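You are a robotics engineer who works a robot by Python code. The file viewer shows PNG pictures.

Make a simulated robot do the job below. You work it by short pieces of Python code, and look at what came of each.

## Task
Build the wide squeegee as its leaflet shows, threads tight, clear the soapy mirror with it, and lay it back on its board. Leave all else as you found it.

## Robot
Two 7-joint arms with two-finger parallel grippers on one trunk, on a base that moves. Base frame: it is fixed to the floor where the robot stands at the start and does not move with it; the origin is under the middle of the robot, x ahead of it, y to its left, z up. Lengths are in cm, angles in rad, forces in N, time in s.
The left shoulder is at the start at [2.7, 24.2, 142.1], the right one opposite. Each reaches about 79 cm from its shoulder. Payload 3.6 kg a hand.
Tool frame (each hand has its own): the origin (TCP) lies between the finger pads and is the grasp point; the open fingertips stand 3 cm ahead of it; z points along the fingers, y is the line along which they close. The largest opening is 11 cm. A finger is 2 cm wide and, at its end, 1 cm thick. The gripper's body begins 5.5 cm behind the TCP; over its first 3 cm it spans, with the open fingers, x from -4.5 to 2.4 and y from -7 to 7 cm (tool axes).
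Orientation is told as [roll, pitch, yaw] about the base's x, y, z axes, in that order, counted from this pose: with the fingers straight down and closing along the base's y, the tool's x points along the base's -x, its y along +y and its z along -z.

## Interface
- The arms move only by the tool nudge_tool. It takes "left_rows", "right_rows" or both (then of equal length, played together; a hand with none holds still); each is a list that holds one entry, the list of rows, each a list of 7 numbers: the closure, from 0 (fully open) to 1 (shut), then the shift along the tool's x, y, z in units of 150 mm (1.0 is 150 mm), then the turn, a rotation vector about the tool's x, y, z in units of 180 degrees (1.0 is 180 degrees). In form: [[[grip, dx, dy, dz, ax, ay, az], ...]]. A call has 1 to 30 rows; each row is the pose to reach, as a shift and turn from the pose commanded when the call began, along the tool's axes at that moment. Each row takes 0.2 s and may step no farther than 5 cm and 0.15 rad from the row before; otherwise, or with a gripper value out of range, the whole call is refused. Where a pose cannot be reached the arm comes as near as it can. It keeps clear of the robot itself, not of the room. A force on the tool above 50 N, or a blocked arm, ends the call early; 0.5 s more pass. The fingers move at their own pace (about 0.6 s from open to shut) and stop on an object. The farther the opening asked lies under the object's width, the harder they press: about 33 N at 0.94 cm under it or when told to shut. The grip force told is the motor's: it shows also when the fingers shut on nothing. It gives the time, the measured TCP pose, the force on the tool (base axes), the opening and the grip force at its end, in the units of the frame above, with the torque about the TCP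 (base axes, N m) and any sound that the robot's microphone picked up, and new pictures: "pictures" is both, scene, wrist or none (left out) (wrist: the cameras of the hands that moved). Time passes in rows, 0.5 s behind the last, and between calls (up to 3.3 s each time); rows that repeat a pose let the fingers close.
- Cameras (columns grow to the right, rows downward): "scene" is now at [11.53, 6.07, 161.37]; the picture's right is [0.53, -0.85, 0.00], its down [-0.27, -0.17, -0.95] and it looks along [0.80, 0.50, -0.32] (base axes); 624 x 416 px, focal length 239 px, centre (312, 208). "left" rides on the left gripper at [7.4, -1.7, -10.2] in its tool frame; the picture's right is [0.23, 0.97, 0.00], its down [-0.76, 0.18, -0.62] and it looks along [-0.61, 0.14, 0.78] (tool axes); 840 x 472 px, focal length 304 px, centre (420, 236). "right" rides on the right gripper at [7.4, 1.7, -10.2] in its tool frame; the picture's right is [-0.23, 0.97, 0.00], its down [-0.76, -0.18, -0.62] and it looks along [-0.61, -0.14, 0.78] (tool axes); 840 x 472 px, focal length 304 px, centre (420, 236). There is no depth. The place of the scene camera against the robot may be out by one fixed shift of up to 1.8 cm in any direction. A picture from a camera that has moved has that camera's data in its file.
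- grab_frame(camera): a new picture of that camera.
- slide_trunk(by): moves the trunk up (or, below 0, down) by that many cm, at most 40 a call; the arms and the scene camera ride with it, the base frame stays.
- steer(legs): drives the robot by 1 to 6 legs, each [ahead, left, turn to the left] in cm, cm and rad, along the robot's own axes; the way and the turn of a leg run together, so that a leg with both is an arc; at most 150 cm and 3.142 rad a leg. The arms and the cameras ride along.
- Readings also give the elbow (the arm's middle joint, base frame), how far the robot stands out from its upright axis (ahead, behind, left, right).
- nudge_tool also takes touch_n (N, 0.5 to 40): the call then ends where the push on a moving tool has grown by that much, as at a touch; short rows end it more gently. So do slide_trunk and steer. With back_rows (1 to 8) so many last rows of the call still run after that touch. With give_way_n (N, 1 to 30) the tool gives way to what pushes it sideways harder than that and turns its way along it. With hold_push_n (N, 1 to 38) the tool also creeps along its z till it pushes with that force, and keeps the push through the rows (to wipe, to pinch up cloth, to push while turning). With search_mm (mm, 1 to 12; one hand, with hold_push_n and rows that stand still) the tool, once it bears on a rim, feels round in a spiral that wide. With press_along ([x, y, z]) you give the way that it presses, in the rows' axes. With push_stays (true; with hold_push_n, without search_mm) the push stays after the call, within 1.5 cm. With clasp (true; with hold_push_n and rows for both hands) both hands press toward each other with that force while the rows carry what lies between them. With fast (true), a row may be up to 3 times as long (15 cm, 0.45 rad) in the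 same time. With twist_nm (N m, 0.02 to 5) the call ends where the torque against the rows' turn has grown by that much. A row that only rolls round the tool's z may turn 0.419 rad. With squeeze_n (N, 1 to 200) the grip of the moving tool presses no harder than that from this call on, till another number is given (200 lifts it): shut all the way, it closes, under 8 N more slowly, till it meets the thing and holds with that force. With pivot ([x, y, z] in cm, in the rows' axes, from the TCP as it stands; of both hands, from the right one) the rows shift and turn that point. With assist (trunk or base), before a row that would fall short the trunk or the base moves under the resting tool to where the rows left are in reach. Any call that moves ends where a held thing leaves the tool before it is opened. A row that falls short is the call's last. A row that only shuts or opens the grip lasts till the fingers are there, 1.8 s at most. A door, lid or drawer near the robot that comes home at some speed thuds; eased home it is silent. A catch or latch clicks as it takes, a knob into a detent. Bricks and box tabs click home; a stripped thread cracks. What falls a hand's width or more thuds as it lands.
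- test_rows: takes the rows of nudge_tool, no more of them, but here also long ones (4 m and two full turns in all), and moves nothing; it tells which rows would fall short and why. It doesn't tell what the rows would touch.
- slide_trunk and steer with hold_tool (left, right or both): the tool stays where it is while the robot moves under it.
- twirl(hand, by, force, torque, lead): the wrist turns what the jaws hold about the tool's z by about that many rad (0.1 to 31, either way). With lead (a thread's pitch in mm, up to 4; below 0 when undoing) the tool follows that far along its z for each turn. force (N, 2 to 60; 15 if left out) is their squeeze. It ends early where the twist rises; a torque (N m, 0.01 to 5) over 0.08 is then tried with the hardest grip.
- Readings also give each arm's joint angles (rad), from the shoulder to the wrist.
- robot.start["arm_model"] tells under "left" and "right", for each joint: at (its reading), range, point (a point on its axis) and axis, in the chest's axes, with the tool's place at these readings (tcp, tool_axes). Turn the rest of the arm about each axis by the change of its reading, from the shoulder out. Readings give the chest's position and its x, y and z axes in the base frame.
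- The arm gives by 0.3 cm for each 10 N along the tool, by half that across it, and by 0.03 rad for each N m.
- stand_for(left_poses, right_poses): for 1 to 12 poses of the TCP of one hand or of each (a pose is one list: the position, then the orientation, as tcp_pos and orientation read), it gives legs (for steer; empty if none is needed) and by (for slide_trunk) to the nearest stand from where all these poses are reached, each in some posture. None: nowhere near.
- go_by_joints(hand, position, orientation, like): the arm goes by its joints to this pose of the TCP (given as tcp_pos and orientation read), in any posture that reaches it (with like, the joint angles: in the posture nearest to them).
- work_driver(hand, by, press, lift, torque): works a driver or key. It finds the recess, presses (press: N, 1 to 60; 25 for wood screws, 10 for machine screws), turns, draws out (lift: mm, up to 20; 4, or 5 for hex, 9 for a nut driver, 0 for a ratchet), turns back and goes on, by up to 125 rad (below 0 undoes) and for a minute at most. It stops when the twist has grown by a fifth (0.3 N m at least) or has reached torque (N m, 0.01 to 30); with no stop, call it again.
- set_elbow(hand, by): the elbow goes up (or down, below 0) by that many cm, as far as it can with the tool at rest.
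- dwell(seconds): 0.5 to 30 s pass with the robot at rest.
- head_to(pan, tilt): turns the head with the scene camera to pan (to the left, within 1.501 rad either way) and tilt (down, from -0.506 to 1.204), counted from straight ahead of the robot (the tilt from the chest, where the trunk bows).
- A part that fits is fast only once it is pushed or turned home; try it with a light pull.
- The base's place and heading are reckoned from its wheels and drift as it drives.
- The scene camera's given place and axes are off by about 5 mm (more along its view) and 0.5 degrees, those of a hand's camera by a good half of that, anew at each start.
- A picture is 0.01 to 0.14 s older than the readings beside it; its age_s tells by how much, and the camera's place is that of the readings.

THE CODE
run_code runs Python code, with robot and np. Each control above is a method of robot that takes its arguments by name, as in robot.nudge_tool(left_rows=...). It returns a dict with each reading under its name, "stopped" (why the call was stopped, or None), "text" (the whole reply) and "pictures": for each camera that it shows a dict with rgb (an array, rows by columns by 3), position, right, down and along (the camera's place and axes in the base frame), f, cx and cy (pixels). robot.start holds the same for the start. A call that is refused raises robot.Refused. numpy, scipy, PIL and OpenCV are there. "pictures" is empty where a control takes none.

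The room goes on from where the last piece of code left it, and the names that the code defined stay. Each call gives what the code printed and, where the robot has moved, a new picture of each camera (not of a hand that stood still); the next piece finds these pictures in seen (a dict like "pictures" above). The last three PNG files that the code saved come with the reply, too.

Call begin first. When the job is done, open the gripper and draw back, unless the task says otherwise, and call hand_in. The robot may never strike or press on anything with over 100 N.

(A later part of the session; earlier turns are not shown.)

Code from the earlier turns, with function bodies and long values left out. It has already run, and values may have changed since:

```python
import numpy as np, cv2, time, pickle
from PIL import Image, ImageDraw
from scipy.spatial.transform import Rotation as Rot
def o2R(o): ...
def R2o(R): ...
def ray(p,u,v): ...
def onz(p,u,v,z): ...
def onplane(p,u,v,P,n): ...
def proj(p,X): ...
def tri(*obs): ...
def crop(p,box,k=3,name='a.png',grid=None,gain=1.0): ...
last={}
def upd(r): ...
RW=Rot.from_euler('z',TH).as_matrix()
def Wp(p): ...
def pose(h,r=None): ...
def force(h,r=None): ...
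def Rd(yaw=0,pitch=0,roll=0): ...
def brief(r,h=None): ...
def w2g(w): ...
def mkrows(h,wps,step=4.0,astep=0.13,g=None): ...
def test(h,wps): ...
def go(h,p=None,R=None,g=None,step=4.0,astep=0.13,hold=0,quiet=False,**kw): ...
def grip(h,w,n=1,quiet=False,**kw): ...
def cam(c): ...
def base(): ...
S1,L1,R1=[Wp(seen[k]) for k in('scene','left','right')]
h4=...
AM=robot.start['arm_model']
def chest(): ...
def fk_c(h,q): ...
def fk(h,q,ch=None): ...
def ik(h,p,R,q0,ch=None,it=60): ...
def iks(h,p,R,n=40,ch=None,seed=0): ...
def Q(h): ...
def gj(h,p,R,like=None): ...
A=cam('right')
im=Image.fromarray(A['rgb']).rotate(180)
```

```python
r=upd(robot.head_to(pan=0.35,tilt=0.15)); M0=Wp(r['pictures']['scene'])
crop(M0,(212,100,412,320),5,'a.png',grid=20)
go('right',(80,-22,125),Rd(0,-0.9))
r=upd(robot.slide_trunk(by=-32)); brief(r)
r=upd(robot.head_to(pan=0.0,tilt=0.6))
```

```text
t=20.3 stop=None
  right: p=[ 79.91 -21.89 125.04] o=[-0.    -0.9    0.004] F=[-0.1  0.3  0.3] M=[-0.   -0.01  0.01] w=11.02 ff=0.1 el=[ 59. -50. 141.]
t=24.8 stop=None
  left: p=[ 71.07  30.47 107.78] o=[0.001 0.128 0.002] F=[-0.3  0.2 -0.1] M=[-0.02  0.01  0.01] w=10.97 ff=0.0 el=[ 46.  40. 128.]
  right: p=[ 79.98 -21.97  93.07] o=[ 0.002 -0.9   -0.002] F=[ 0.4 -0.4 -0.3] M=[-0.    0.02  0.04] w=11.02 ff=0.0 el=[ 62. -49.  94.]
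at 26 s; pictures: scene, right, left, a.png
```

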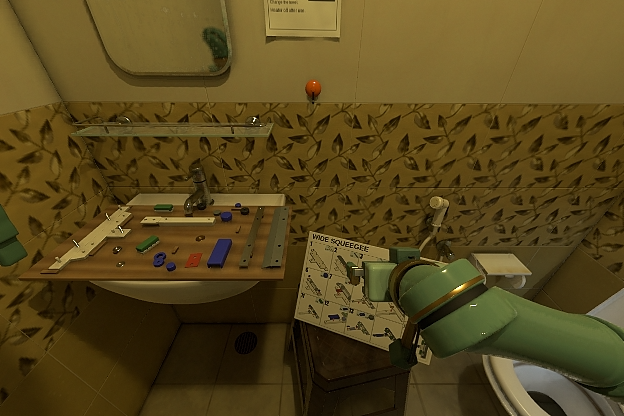

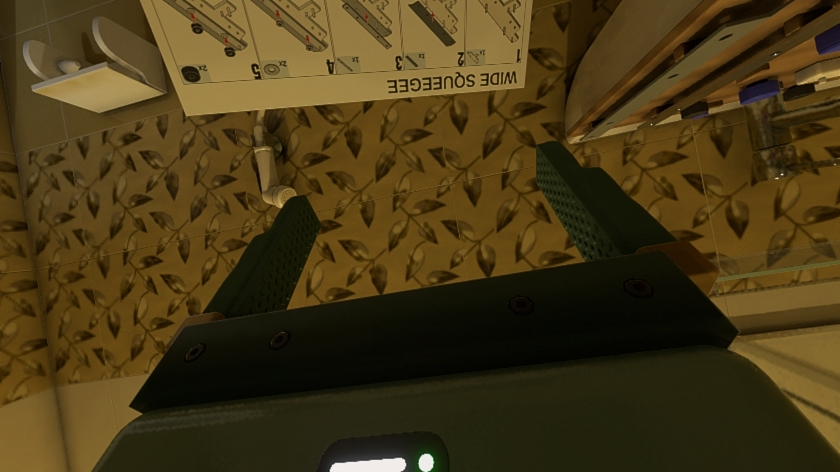

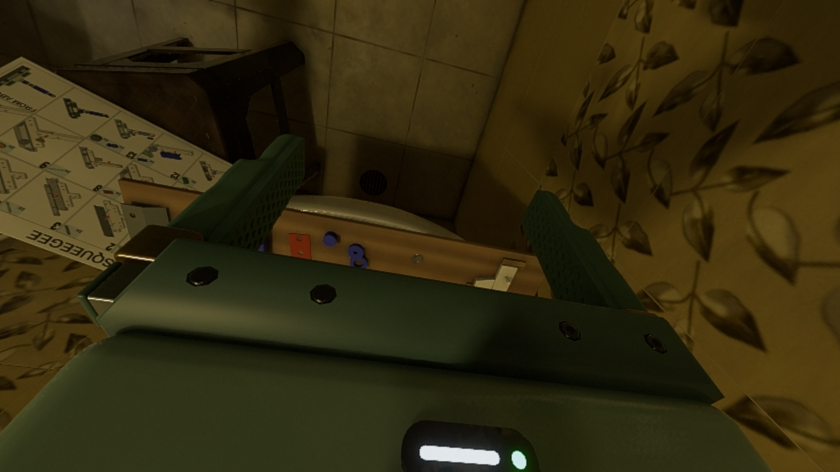

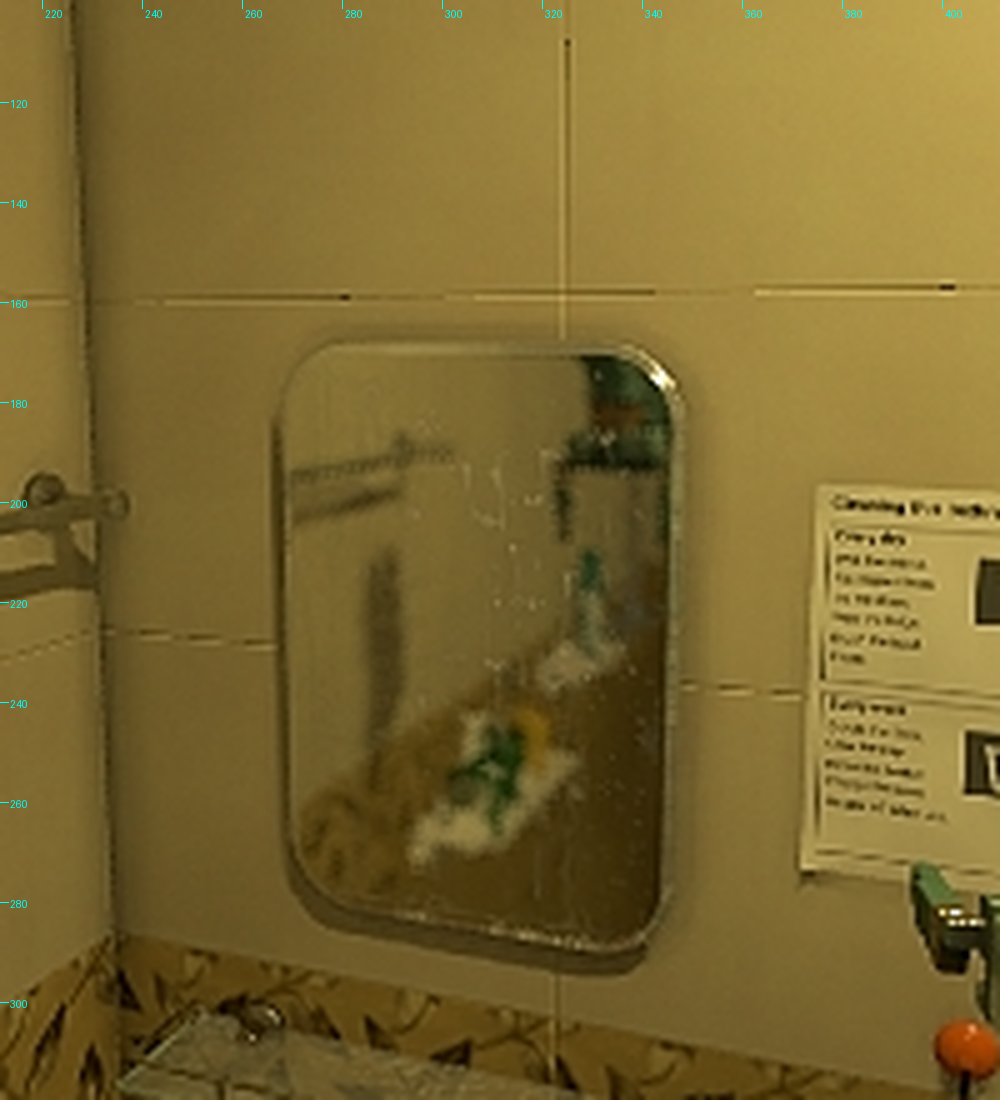

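```python
h5=r'''
CAMP={'right':np.array([7.4,1.7,-10.2]),'left':np.array([7.4,-1.7,-10.2])}
def rect(p,O,ex,ey,w,h,k,interp=cv2.INTER_CUBIC):
    xs=(np.arange(int(w*k))+.5)/k; ys=(np.arange(int(h*k))+.5)/k
    X=np.array(O,float)+xs[None,:,None]*np.array(ex)+ys[:,None,None]*np.array(ey)
    uv=proj(p,X).astype(np.float32)
    return cv2.remap(p['rgb'],uv[...,0]-0.5,uv[...,1]-0.5,interp)
def wb(a,ref=None,gam=1.0):
    a=a.astype(float); m=np.percentile(a.reshape(-1,3),90,axis=0) if ref is None else np.array(ref,float)
    return (np.clip(a/m*0.92,0,1)**(1/gam)*255).astype(np.uint8)
'''
open('h5.py','w').write(h5); exec(h5)
LC=np.array([97.3,-25.7,63]); lr=np.array([-0.344,-0.939,0]); lu=np.array([0.47,-0.157,0.867]); ln=np.cross(lr,lu)
RL=Rd(-0.35,-0.75)
p=LC+ln*30+lr*3-RL@CAMP['right']; print(p)
test('right',[(p,RL)])
go('right',p,RL)
A=cam('right')
Image.fromarray(wb(rect(A,LC-lr*24+lu*18,lr,-lu,48,36,30))).save('a.png')
```

```text
[ 82.879 -25.407  75.441]
every row is in reach
t=27.6 stop=None
  right: p=[ 82.9  -25.51  75.24] o=[-0.004 -0.755 -0.344] F=[-0.2  0.1  0.6] M=[-0.05 -0.04  0.02] w=11.02 ff=0.1 el=[ 59. -47.  89.]
at 28 s; pictures: scene, right, a.png
```

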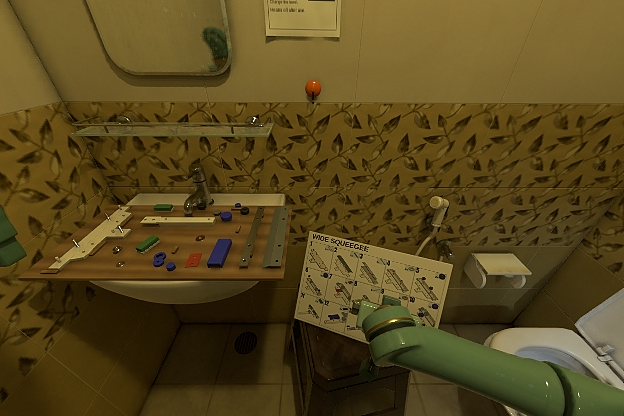

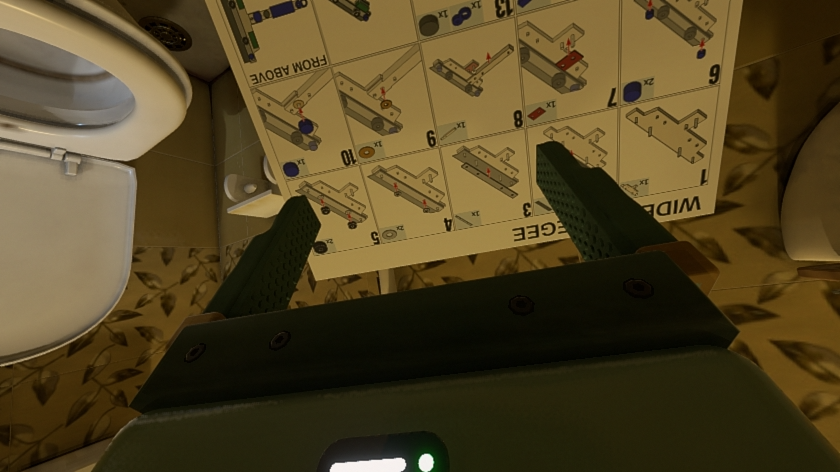

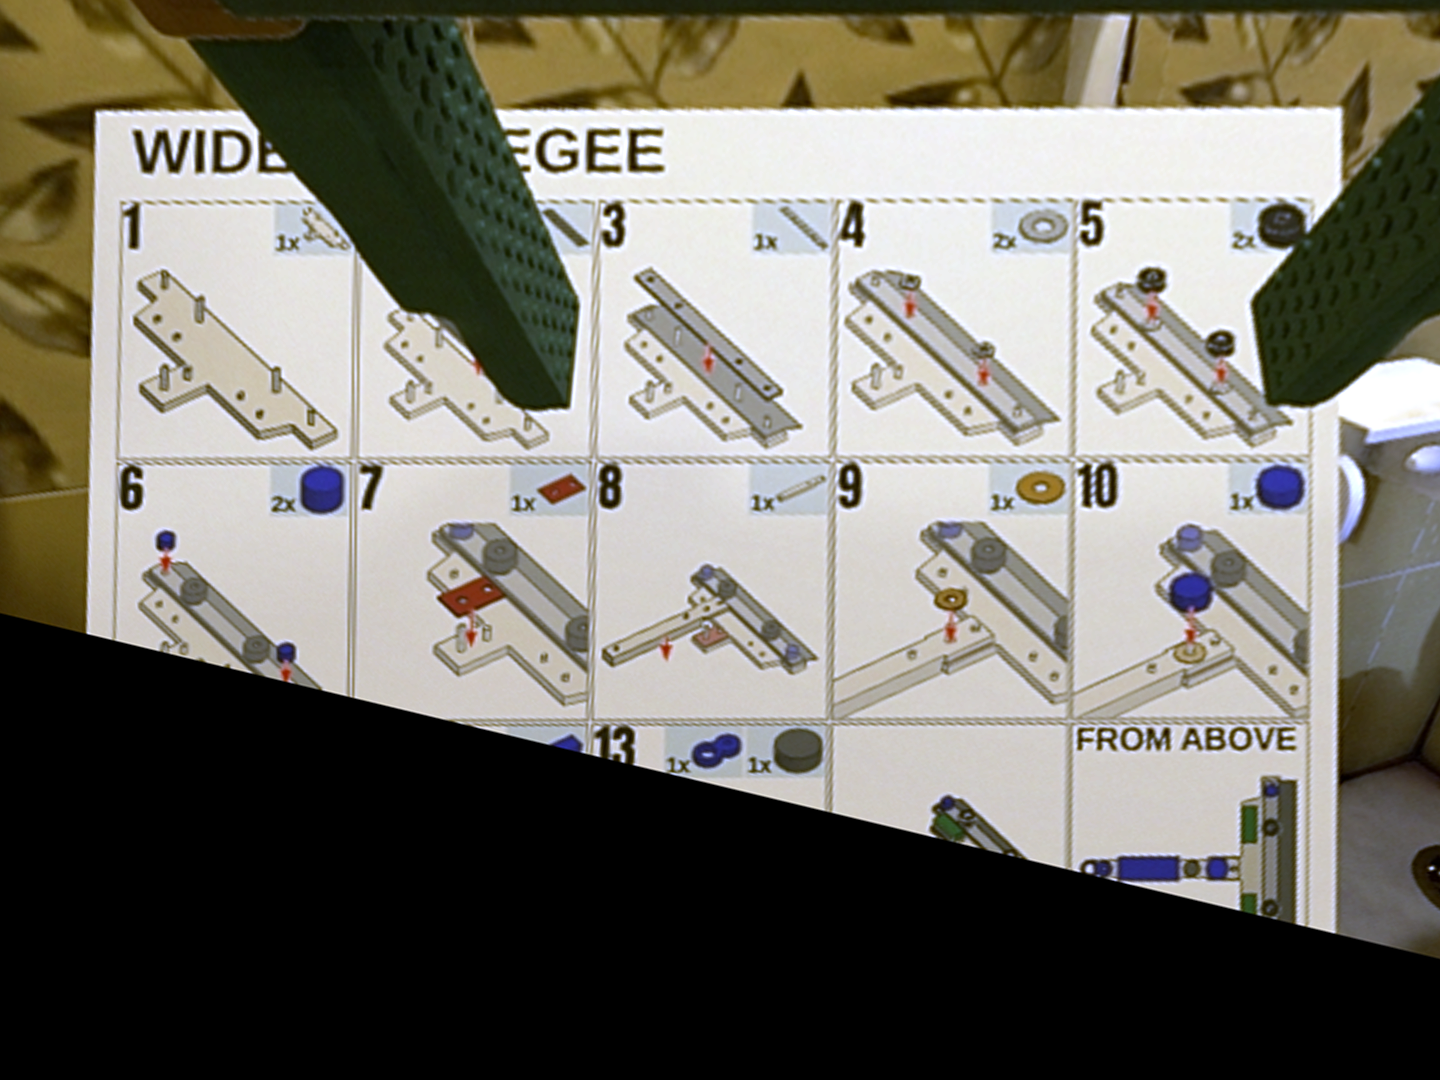

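```python
RL=Rd(-0.35,-0.95)
def leafcam(x,y,d): 
    return LC+lr*x+lu*y+ln*d-RL@CAMP['right']
pics={}
wps=[(leafcam(-2,-14,24),RL),(leafcam(-8,-15,18.5),RL),(leafcam(0,-15,18.5),RL),(leafcam(12,-15,18.5),RL)]
for p,R in wps:
    print(p, 'tip clearance',min(((p+R@np.array([a,b,3]))-LC)@ln for a in(-1,1) for b in(-6.5,6.5)), 'cam',p+R@CAMP['right'])
test('right',wps)
go('right',*wps[0])
A=cam('right'); pics['b0']=A
Image.fromarray(wb(rect(A,LC-lr*22+lu*4,lr,-lu,44,20,36))).save('a.png')
```

```text
[ 83.124 -20.384  62.836] tip clearance 9.95739617111788 cam [ 71.869 -14.466  62.75 ]
[ 89.195 -16.233  59.245] tip clearance 4.473392478274378 cam [ 77.941 -10.315  59.159]
[ 86.443 -23.745  59.245] tip clearance 4.473392478274385 cam [ 75.189 -17.827  59.159]
[ 82.315 -35.013  59.245] tip clearance 4.473392478274376 cam [ 71.061 -29.095  59.159]
every row is in reach
t=28.8 stop=None
  right: p=[ 83.22 -20.36  63.05] o=[ 0.007 -0.953 -0.363] F=[-0.2 -0.7 -0.9] M=[-0.03  0.01 -0.01] w=11.02 ff=0.2 el=[ 59. -40.  85.]
at 29 s; pictures: scene, right, a.png
```

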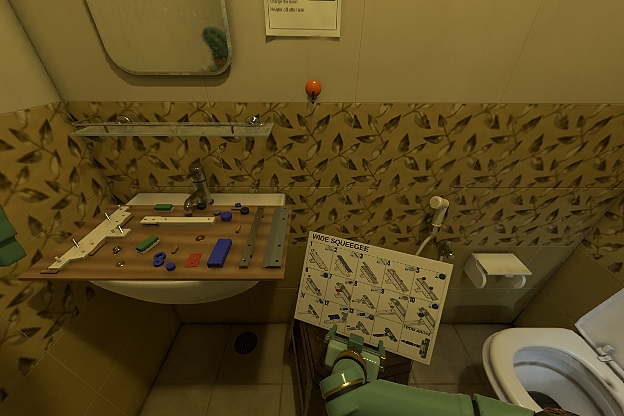

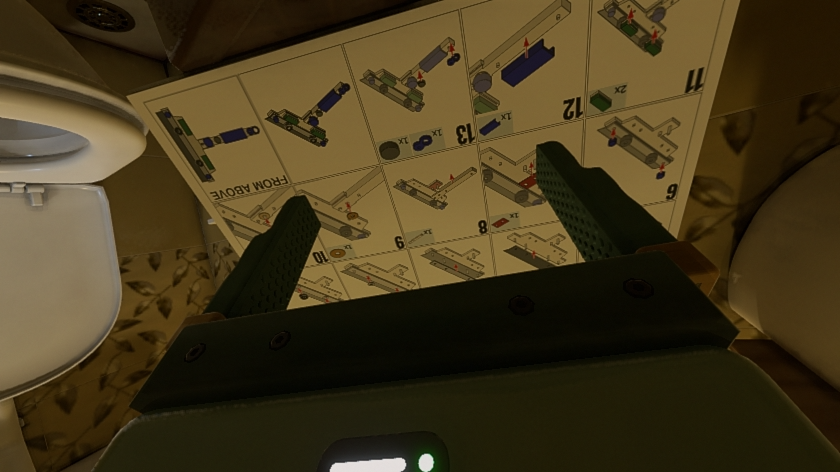

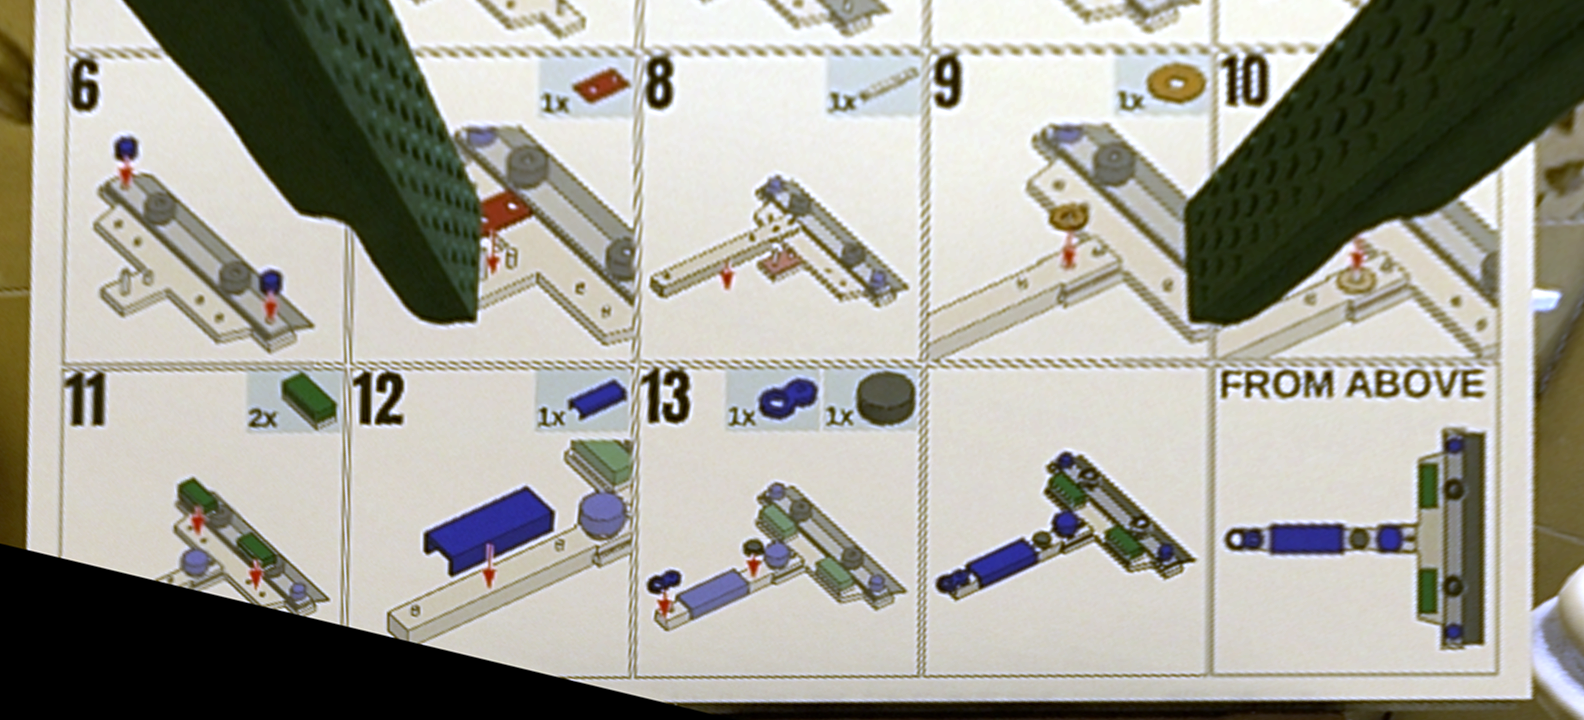

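```python
RL=Rd(-0.35,-0.88)
for nm,(x,y,d),(x0,x1) in [('b1',(-9,-15,19),(-20.5,-4)),('b2',(-1,-14.5,19),(-12.5,4)),('b3',(13,-14,19),(3.5,20))]:
    go('right',leafcam(x,y,d),RL,step=3)
    A=cam('right'); pics[nm]=A
    Image.fromarray(wb(rect(A,LC+lr*x0+lu*(-5.8),lr,-lu,x1-x0,9.4,85))).save(nm+'.png')
```

```text
t=30.1 stop=None
  right: p=[ 89.21 -14.9   58.58] o=[-0.002 -0.876 -0.346] F=[-0.  -0.6 -1. ] M=[-0.03  0.    0.  ] w=11.02 ff=0.0 el=[ 61. -30.  87.]
t=31.2 stop=None
  right: p=[ 86.5  -22.82  59.01] o=[ 0.001 -0.877 -0.347] F=[ 0.1 -1.1 -0.3] M=[ 0.01 -0.03  0.01] w=11.02 ff=0.1 el=[ 60. -40.  86.]
t=32.6 stop=None
  right: p=[ 81.75 -35.99  59.59] o=[ 0.007 -0.884 -0.349] F=[ 0.  -0.2 -1.1] M=[ 0.02 -0.01  0.  ] w=11.02 ff=0.0 el=[ 56. -51.  89.]
at 33 s; pictures: scene, right, b1.png, b2.png, b3.png
```

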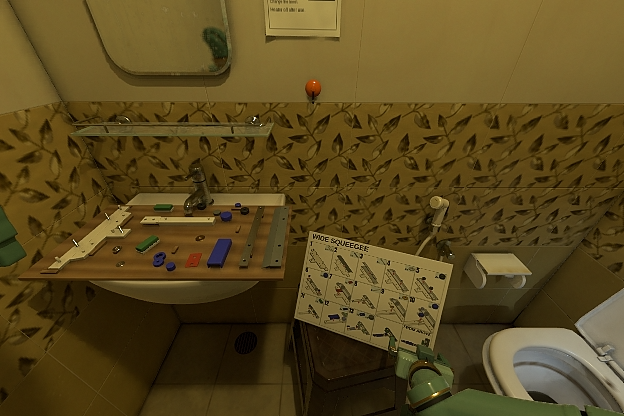

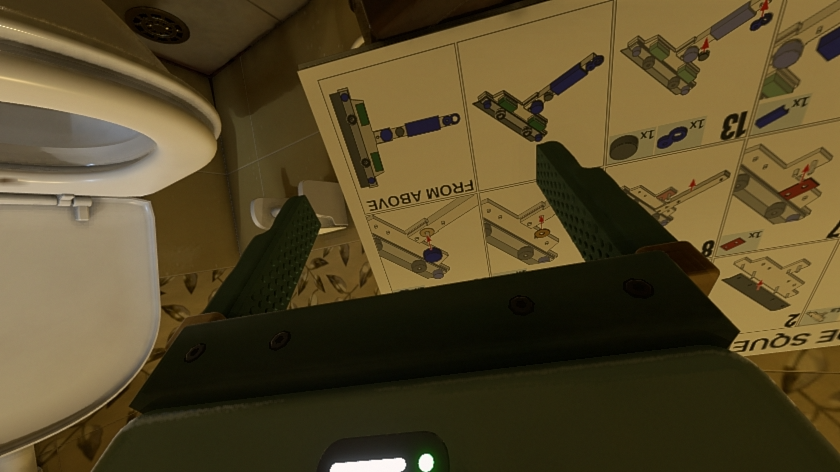

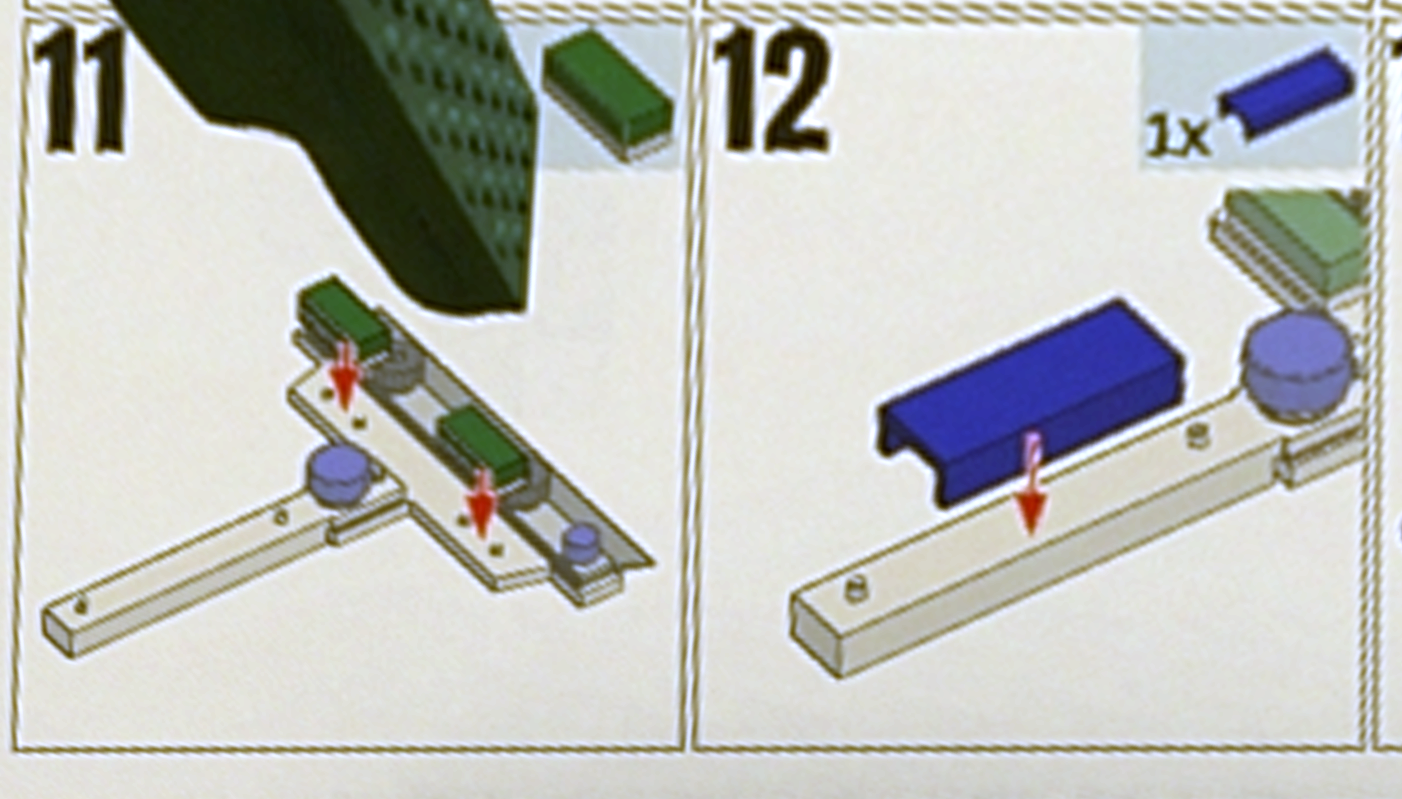

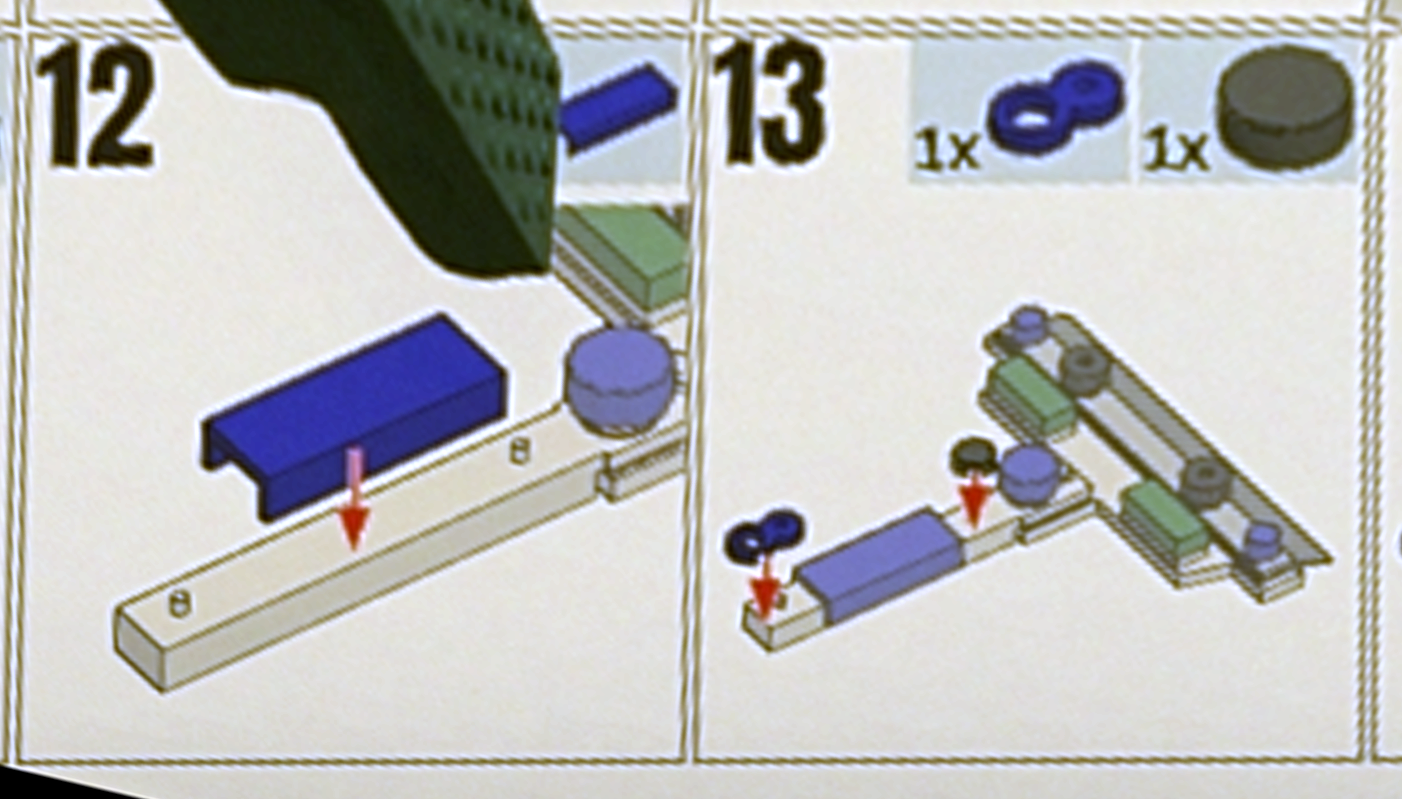

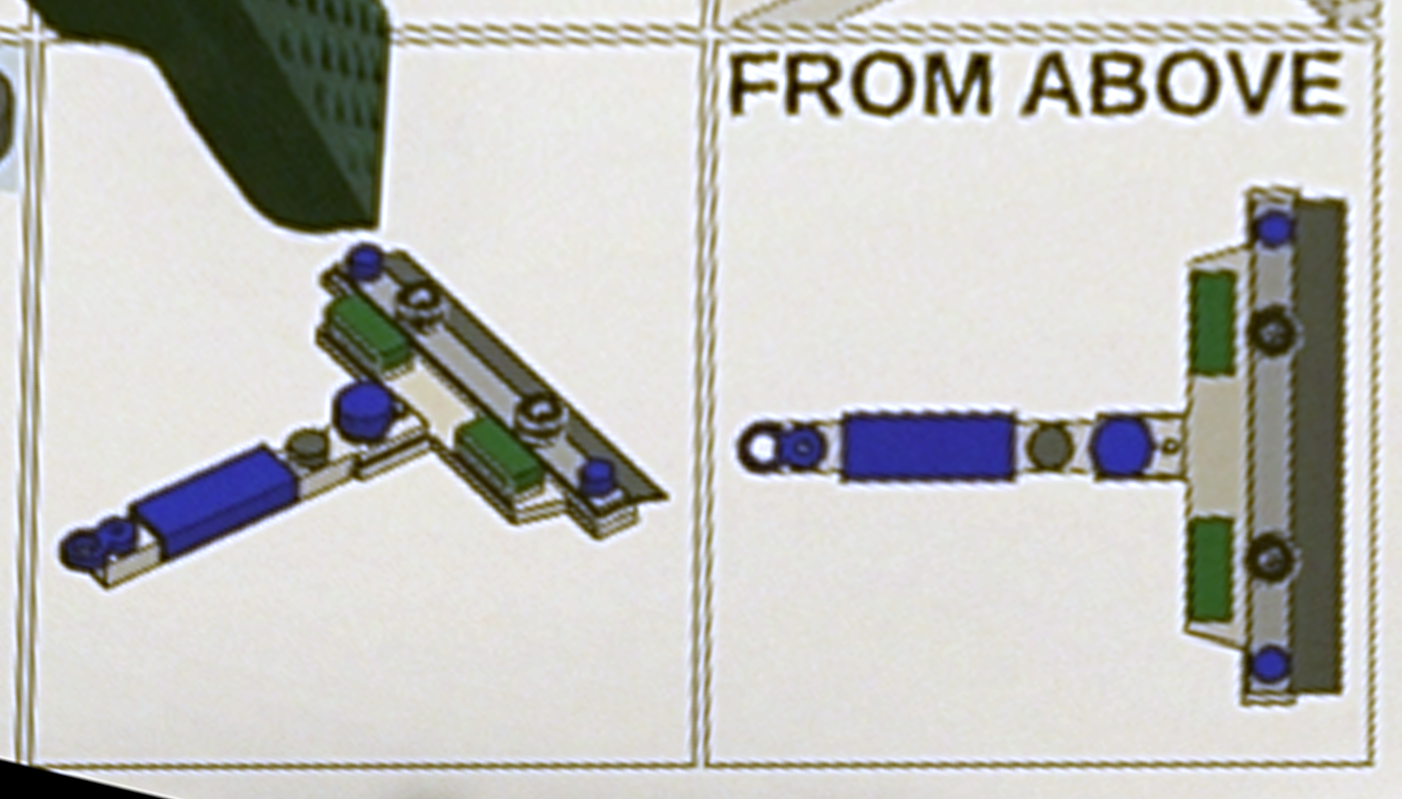

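```python
for nm,(x,y,d),(x0,x1) in [('m3',(13,-5.5,19),(3.5,20)),('m2',(-1,-5.5,19),(-12.5,4)),('m1',(-5,-5,19),(-20.5,-4))]:
    go('right',leafcam(x,y,d),RL,step=3)
    A=cam('right'); pics[nm]=A
    Image.fromarray(wb(rect(A,LC+lr*x0+lu*(2.9),lr,-lu,x1-x0,9.4,85))).save(nm+'.png')
```

```text
t=33.6 stop=None
  right: p=[ 86.3  -37.25  66.74] o=[ 0.002 -0.882 -0.355] F=[0.1 0.6 0.1] M=[ 0.04  0.01 -0.03] w=11.02 ff=0.0 el=[ 58. -53.  92.]
t=35.0 stop=None
  right: p=[ 90.75 -24.18  66.78] o=[-0.012 -0.88  -0.349] F=[-0.3 -0.4  0.5] M=[0.02 0.02 0.02] w=11.02 ff=0.1 el=[ 63. -42.  90.]
t=35.8 stop=None
  right: p=[ 92.43 -20.44  67.34] o=[ 0.001 -0.873 -0.348] F=[0.2 0.7 0. ] M=[-0.01  0.   -0.05] w=11.02 ff=0.1 el=[ 64. -38.  90.]
at 36 s; pictures: scene, right, m3.png, m2.png, m1.png
```

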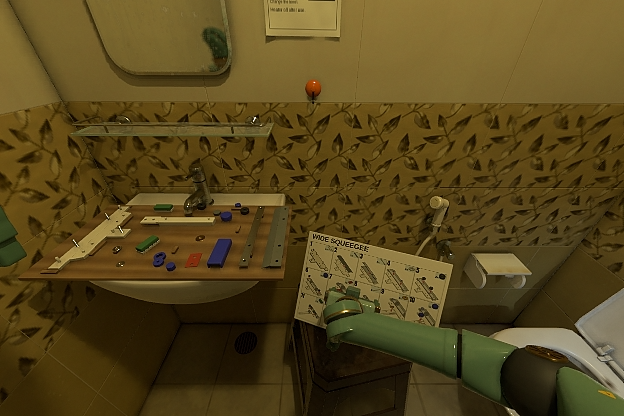

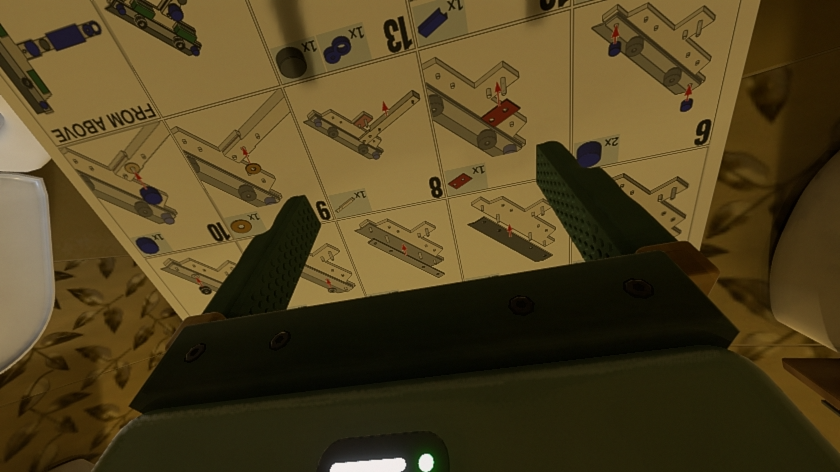

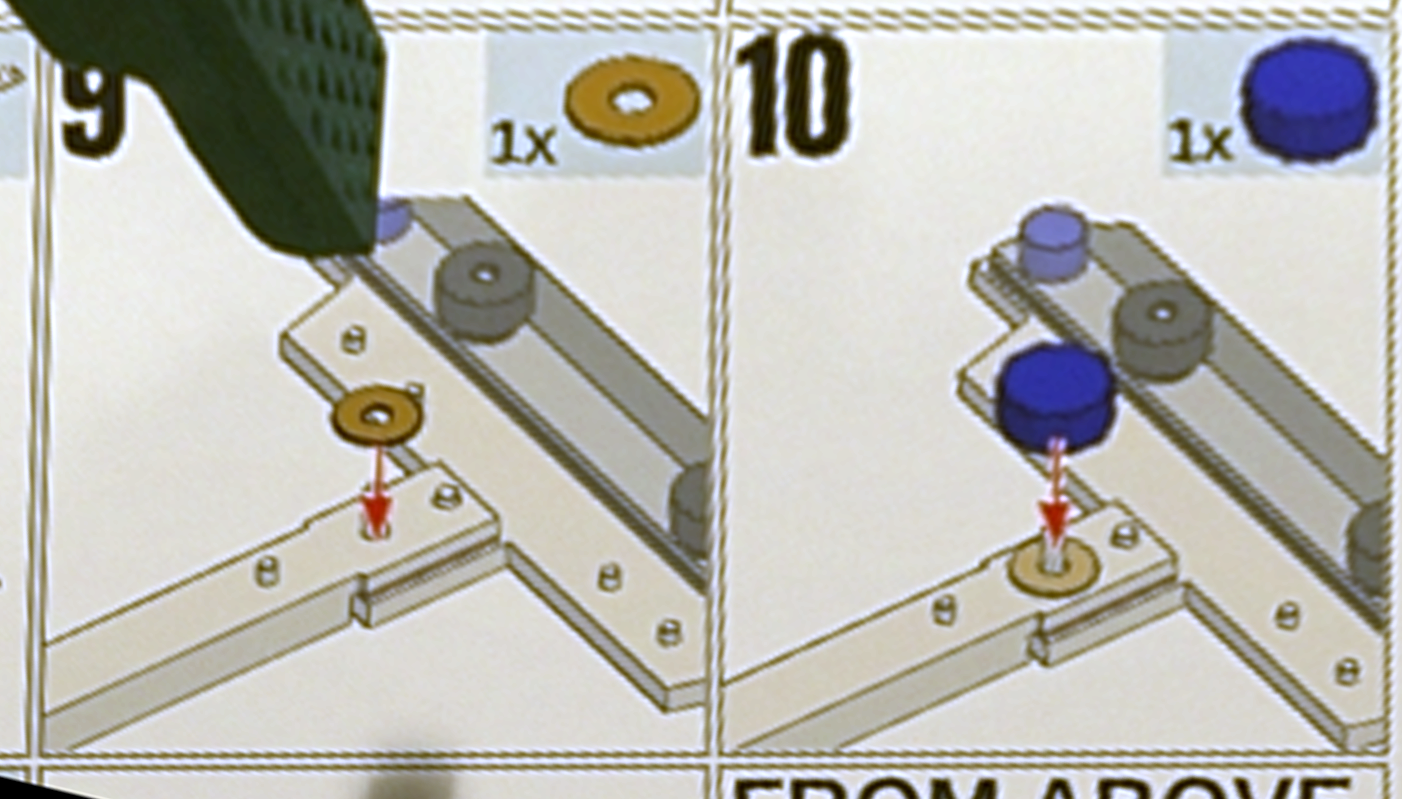

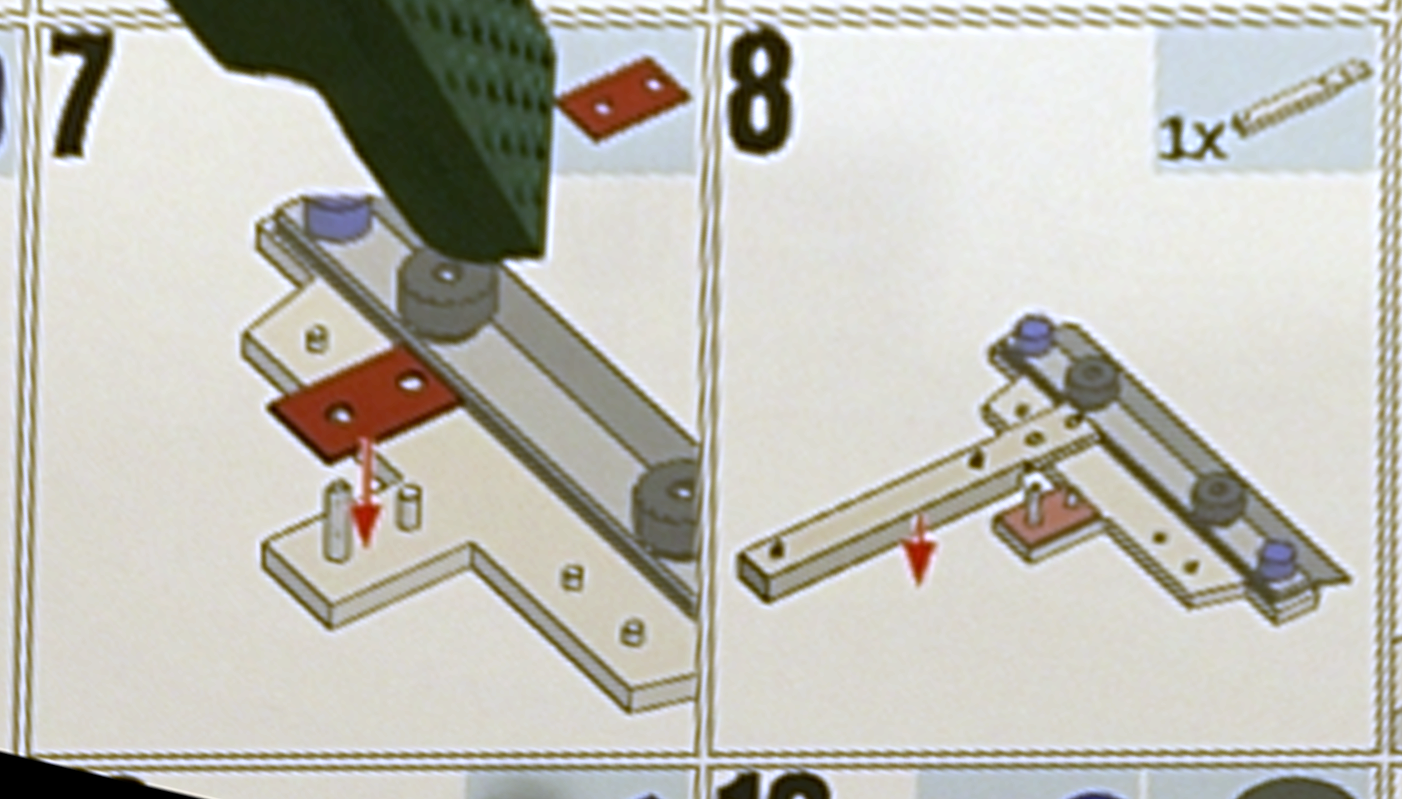

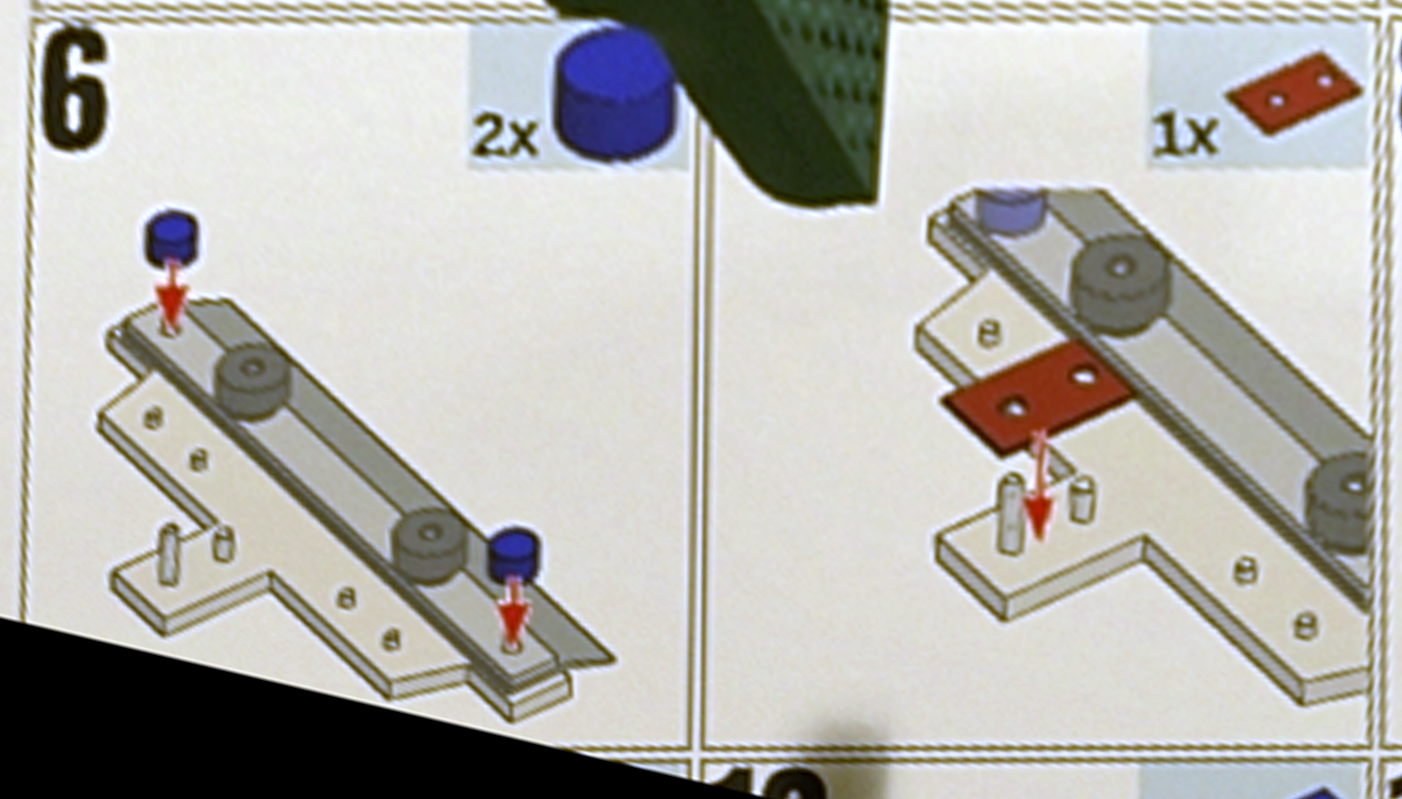

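```python
for nm,(x,y,d),(x0,x1) in [('t1',(-2,2,20),(-20.5,-4)),('t2',(4,2.5,19),(-4.5,12)),('t3',(13,3,19),(3.5,20))]:
    go('right',leafcam(x,y,d),RL,step=3)
    A=cam('right'); pics[nm]=A
    Image.fromarray(wb(rect(A,LC+lr*x0+lu*(11.7),lr,-lu,x1-x0,9.4,85))).save(nm+'.png')
pickle.dump(pics,open('leaf.pkl','wb'))
```

```text
t=37.0 stop=None
  right: p=[ 93.77 -24.1   73.84] o=[ 0.008 -0.883 -0.351] F=[-0.6  0.9  0.4] M=[-0.02  0.01  0.  ] w=11.02 ff=0.0 el=[ 65. -43.  92.]
t=38.2 stop=None
  right: p=[ 93.02 -30.05  73.75] o=[-0.007 -0.886 -0.349] F=[-0.4  0.4 -0.1] M=[-0.03  0.01 -0.03] w=11.02 ff=0.1 el=[ 63. -48.  94.]
t=39.4 stop=None
  right: p=[ 89.89 -38.53  74.36] o=[ 0.001 -0.875 -0.354] F=[-0.  -0.1  0.3] M=[-0.01  0.    0.01] w=11.02 ff=0.0 el=[ 59. -55.  96.]
at 39 s; pictures: scene, right, t1.png, t2.png, t3.png
```

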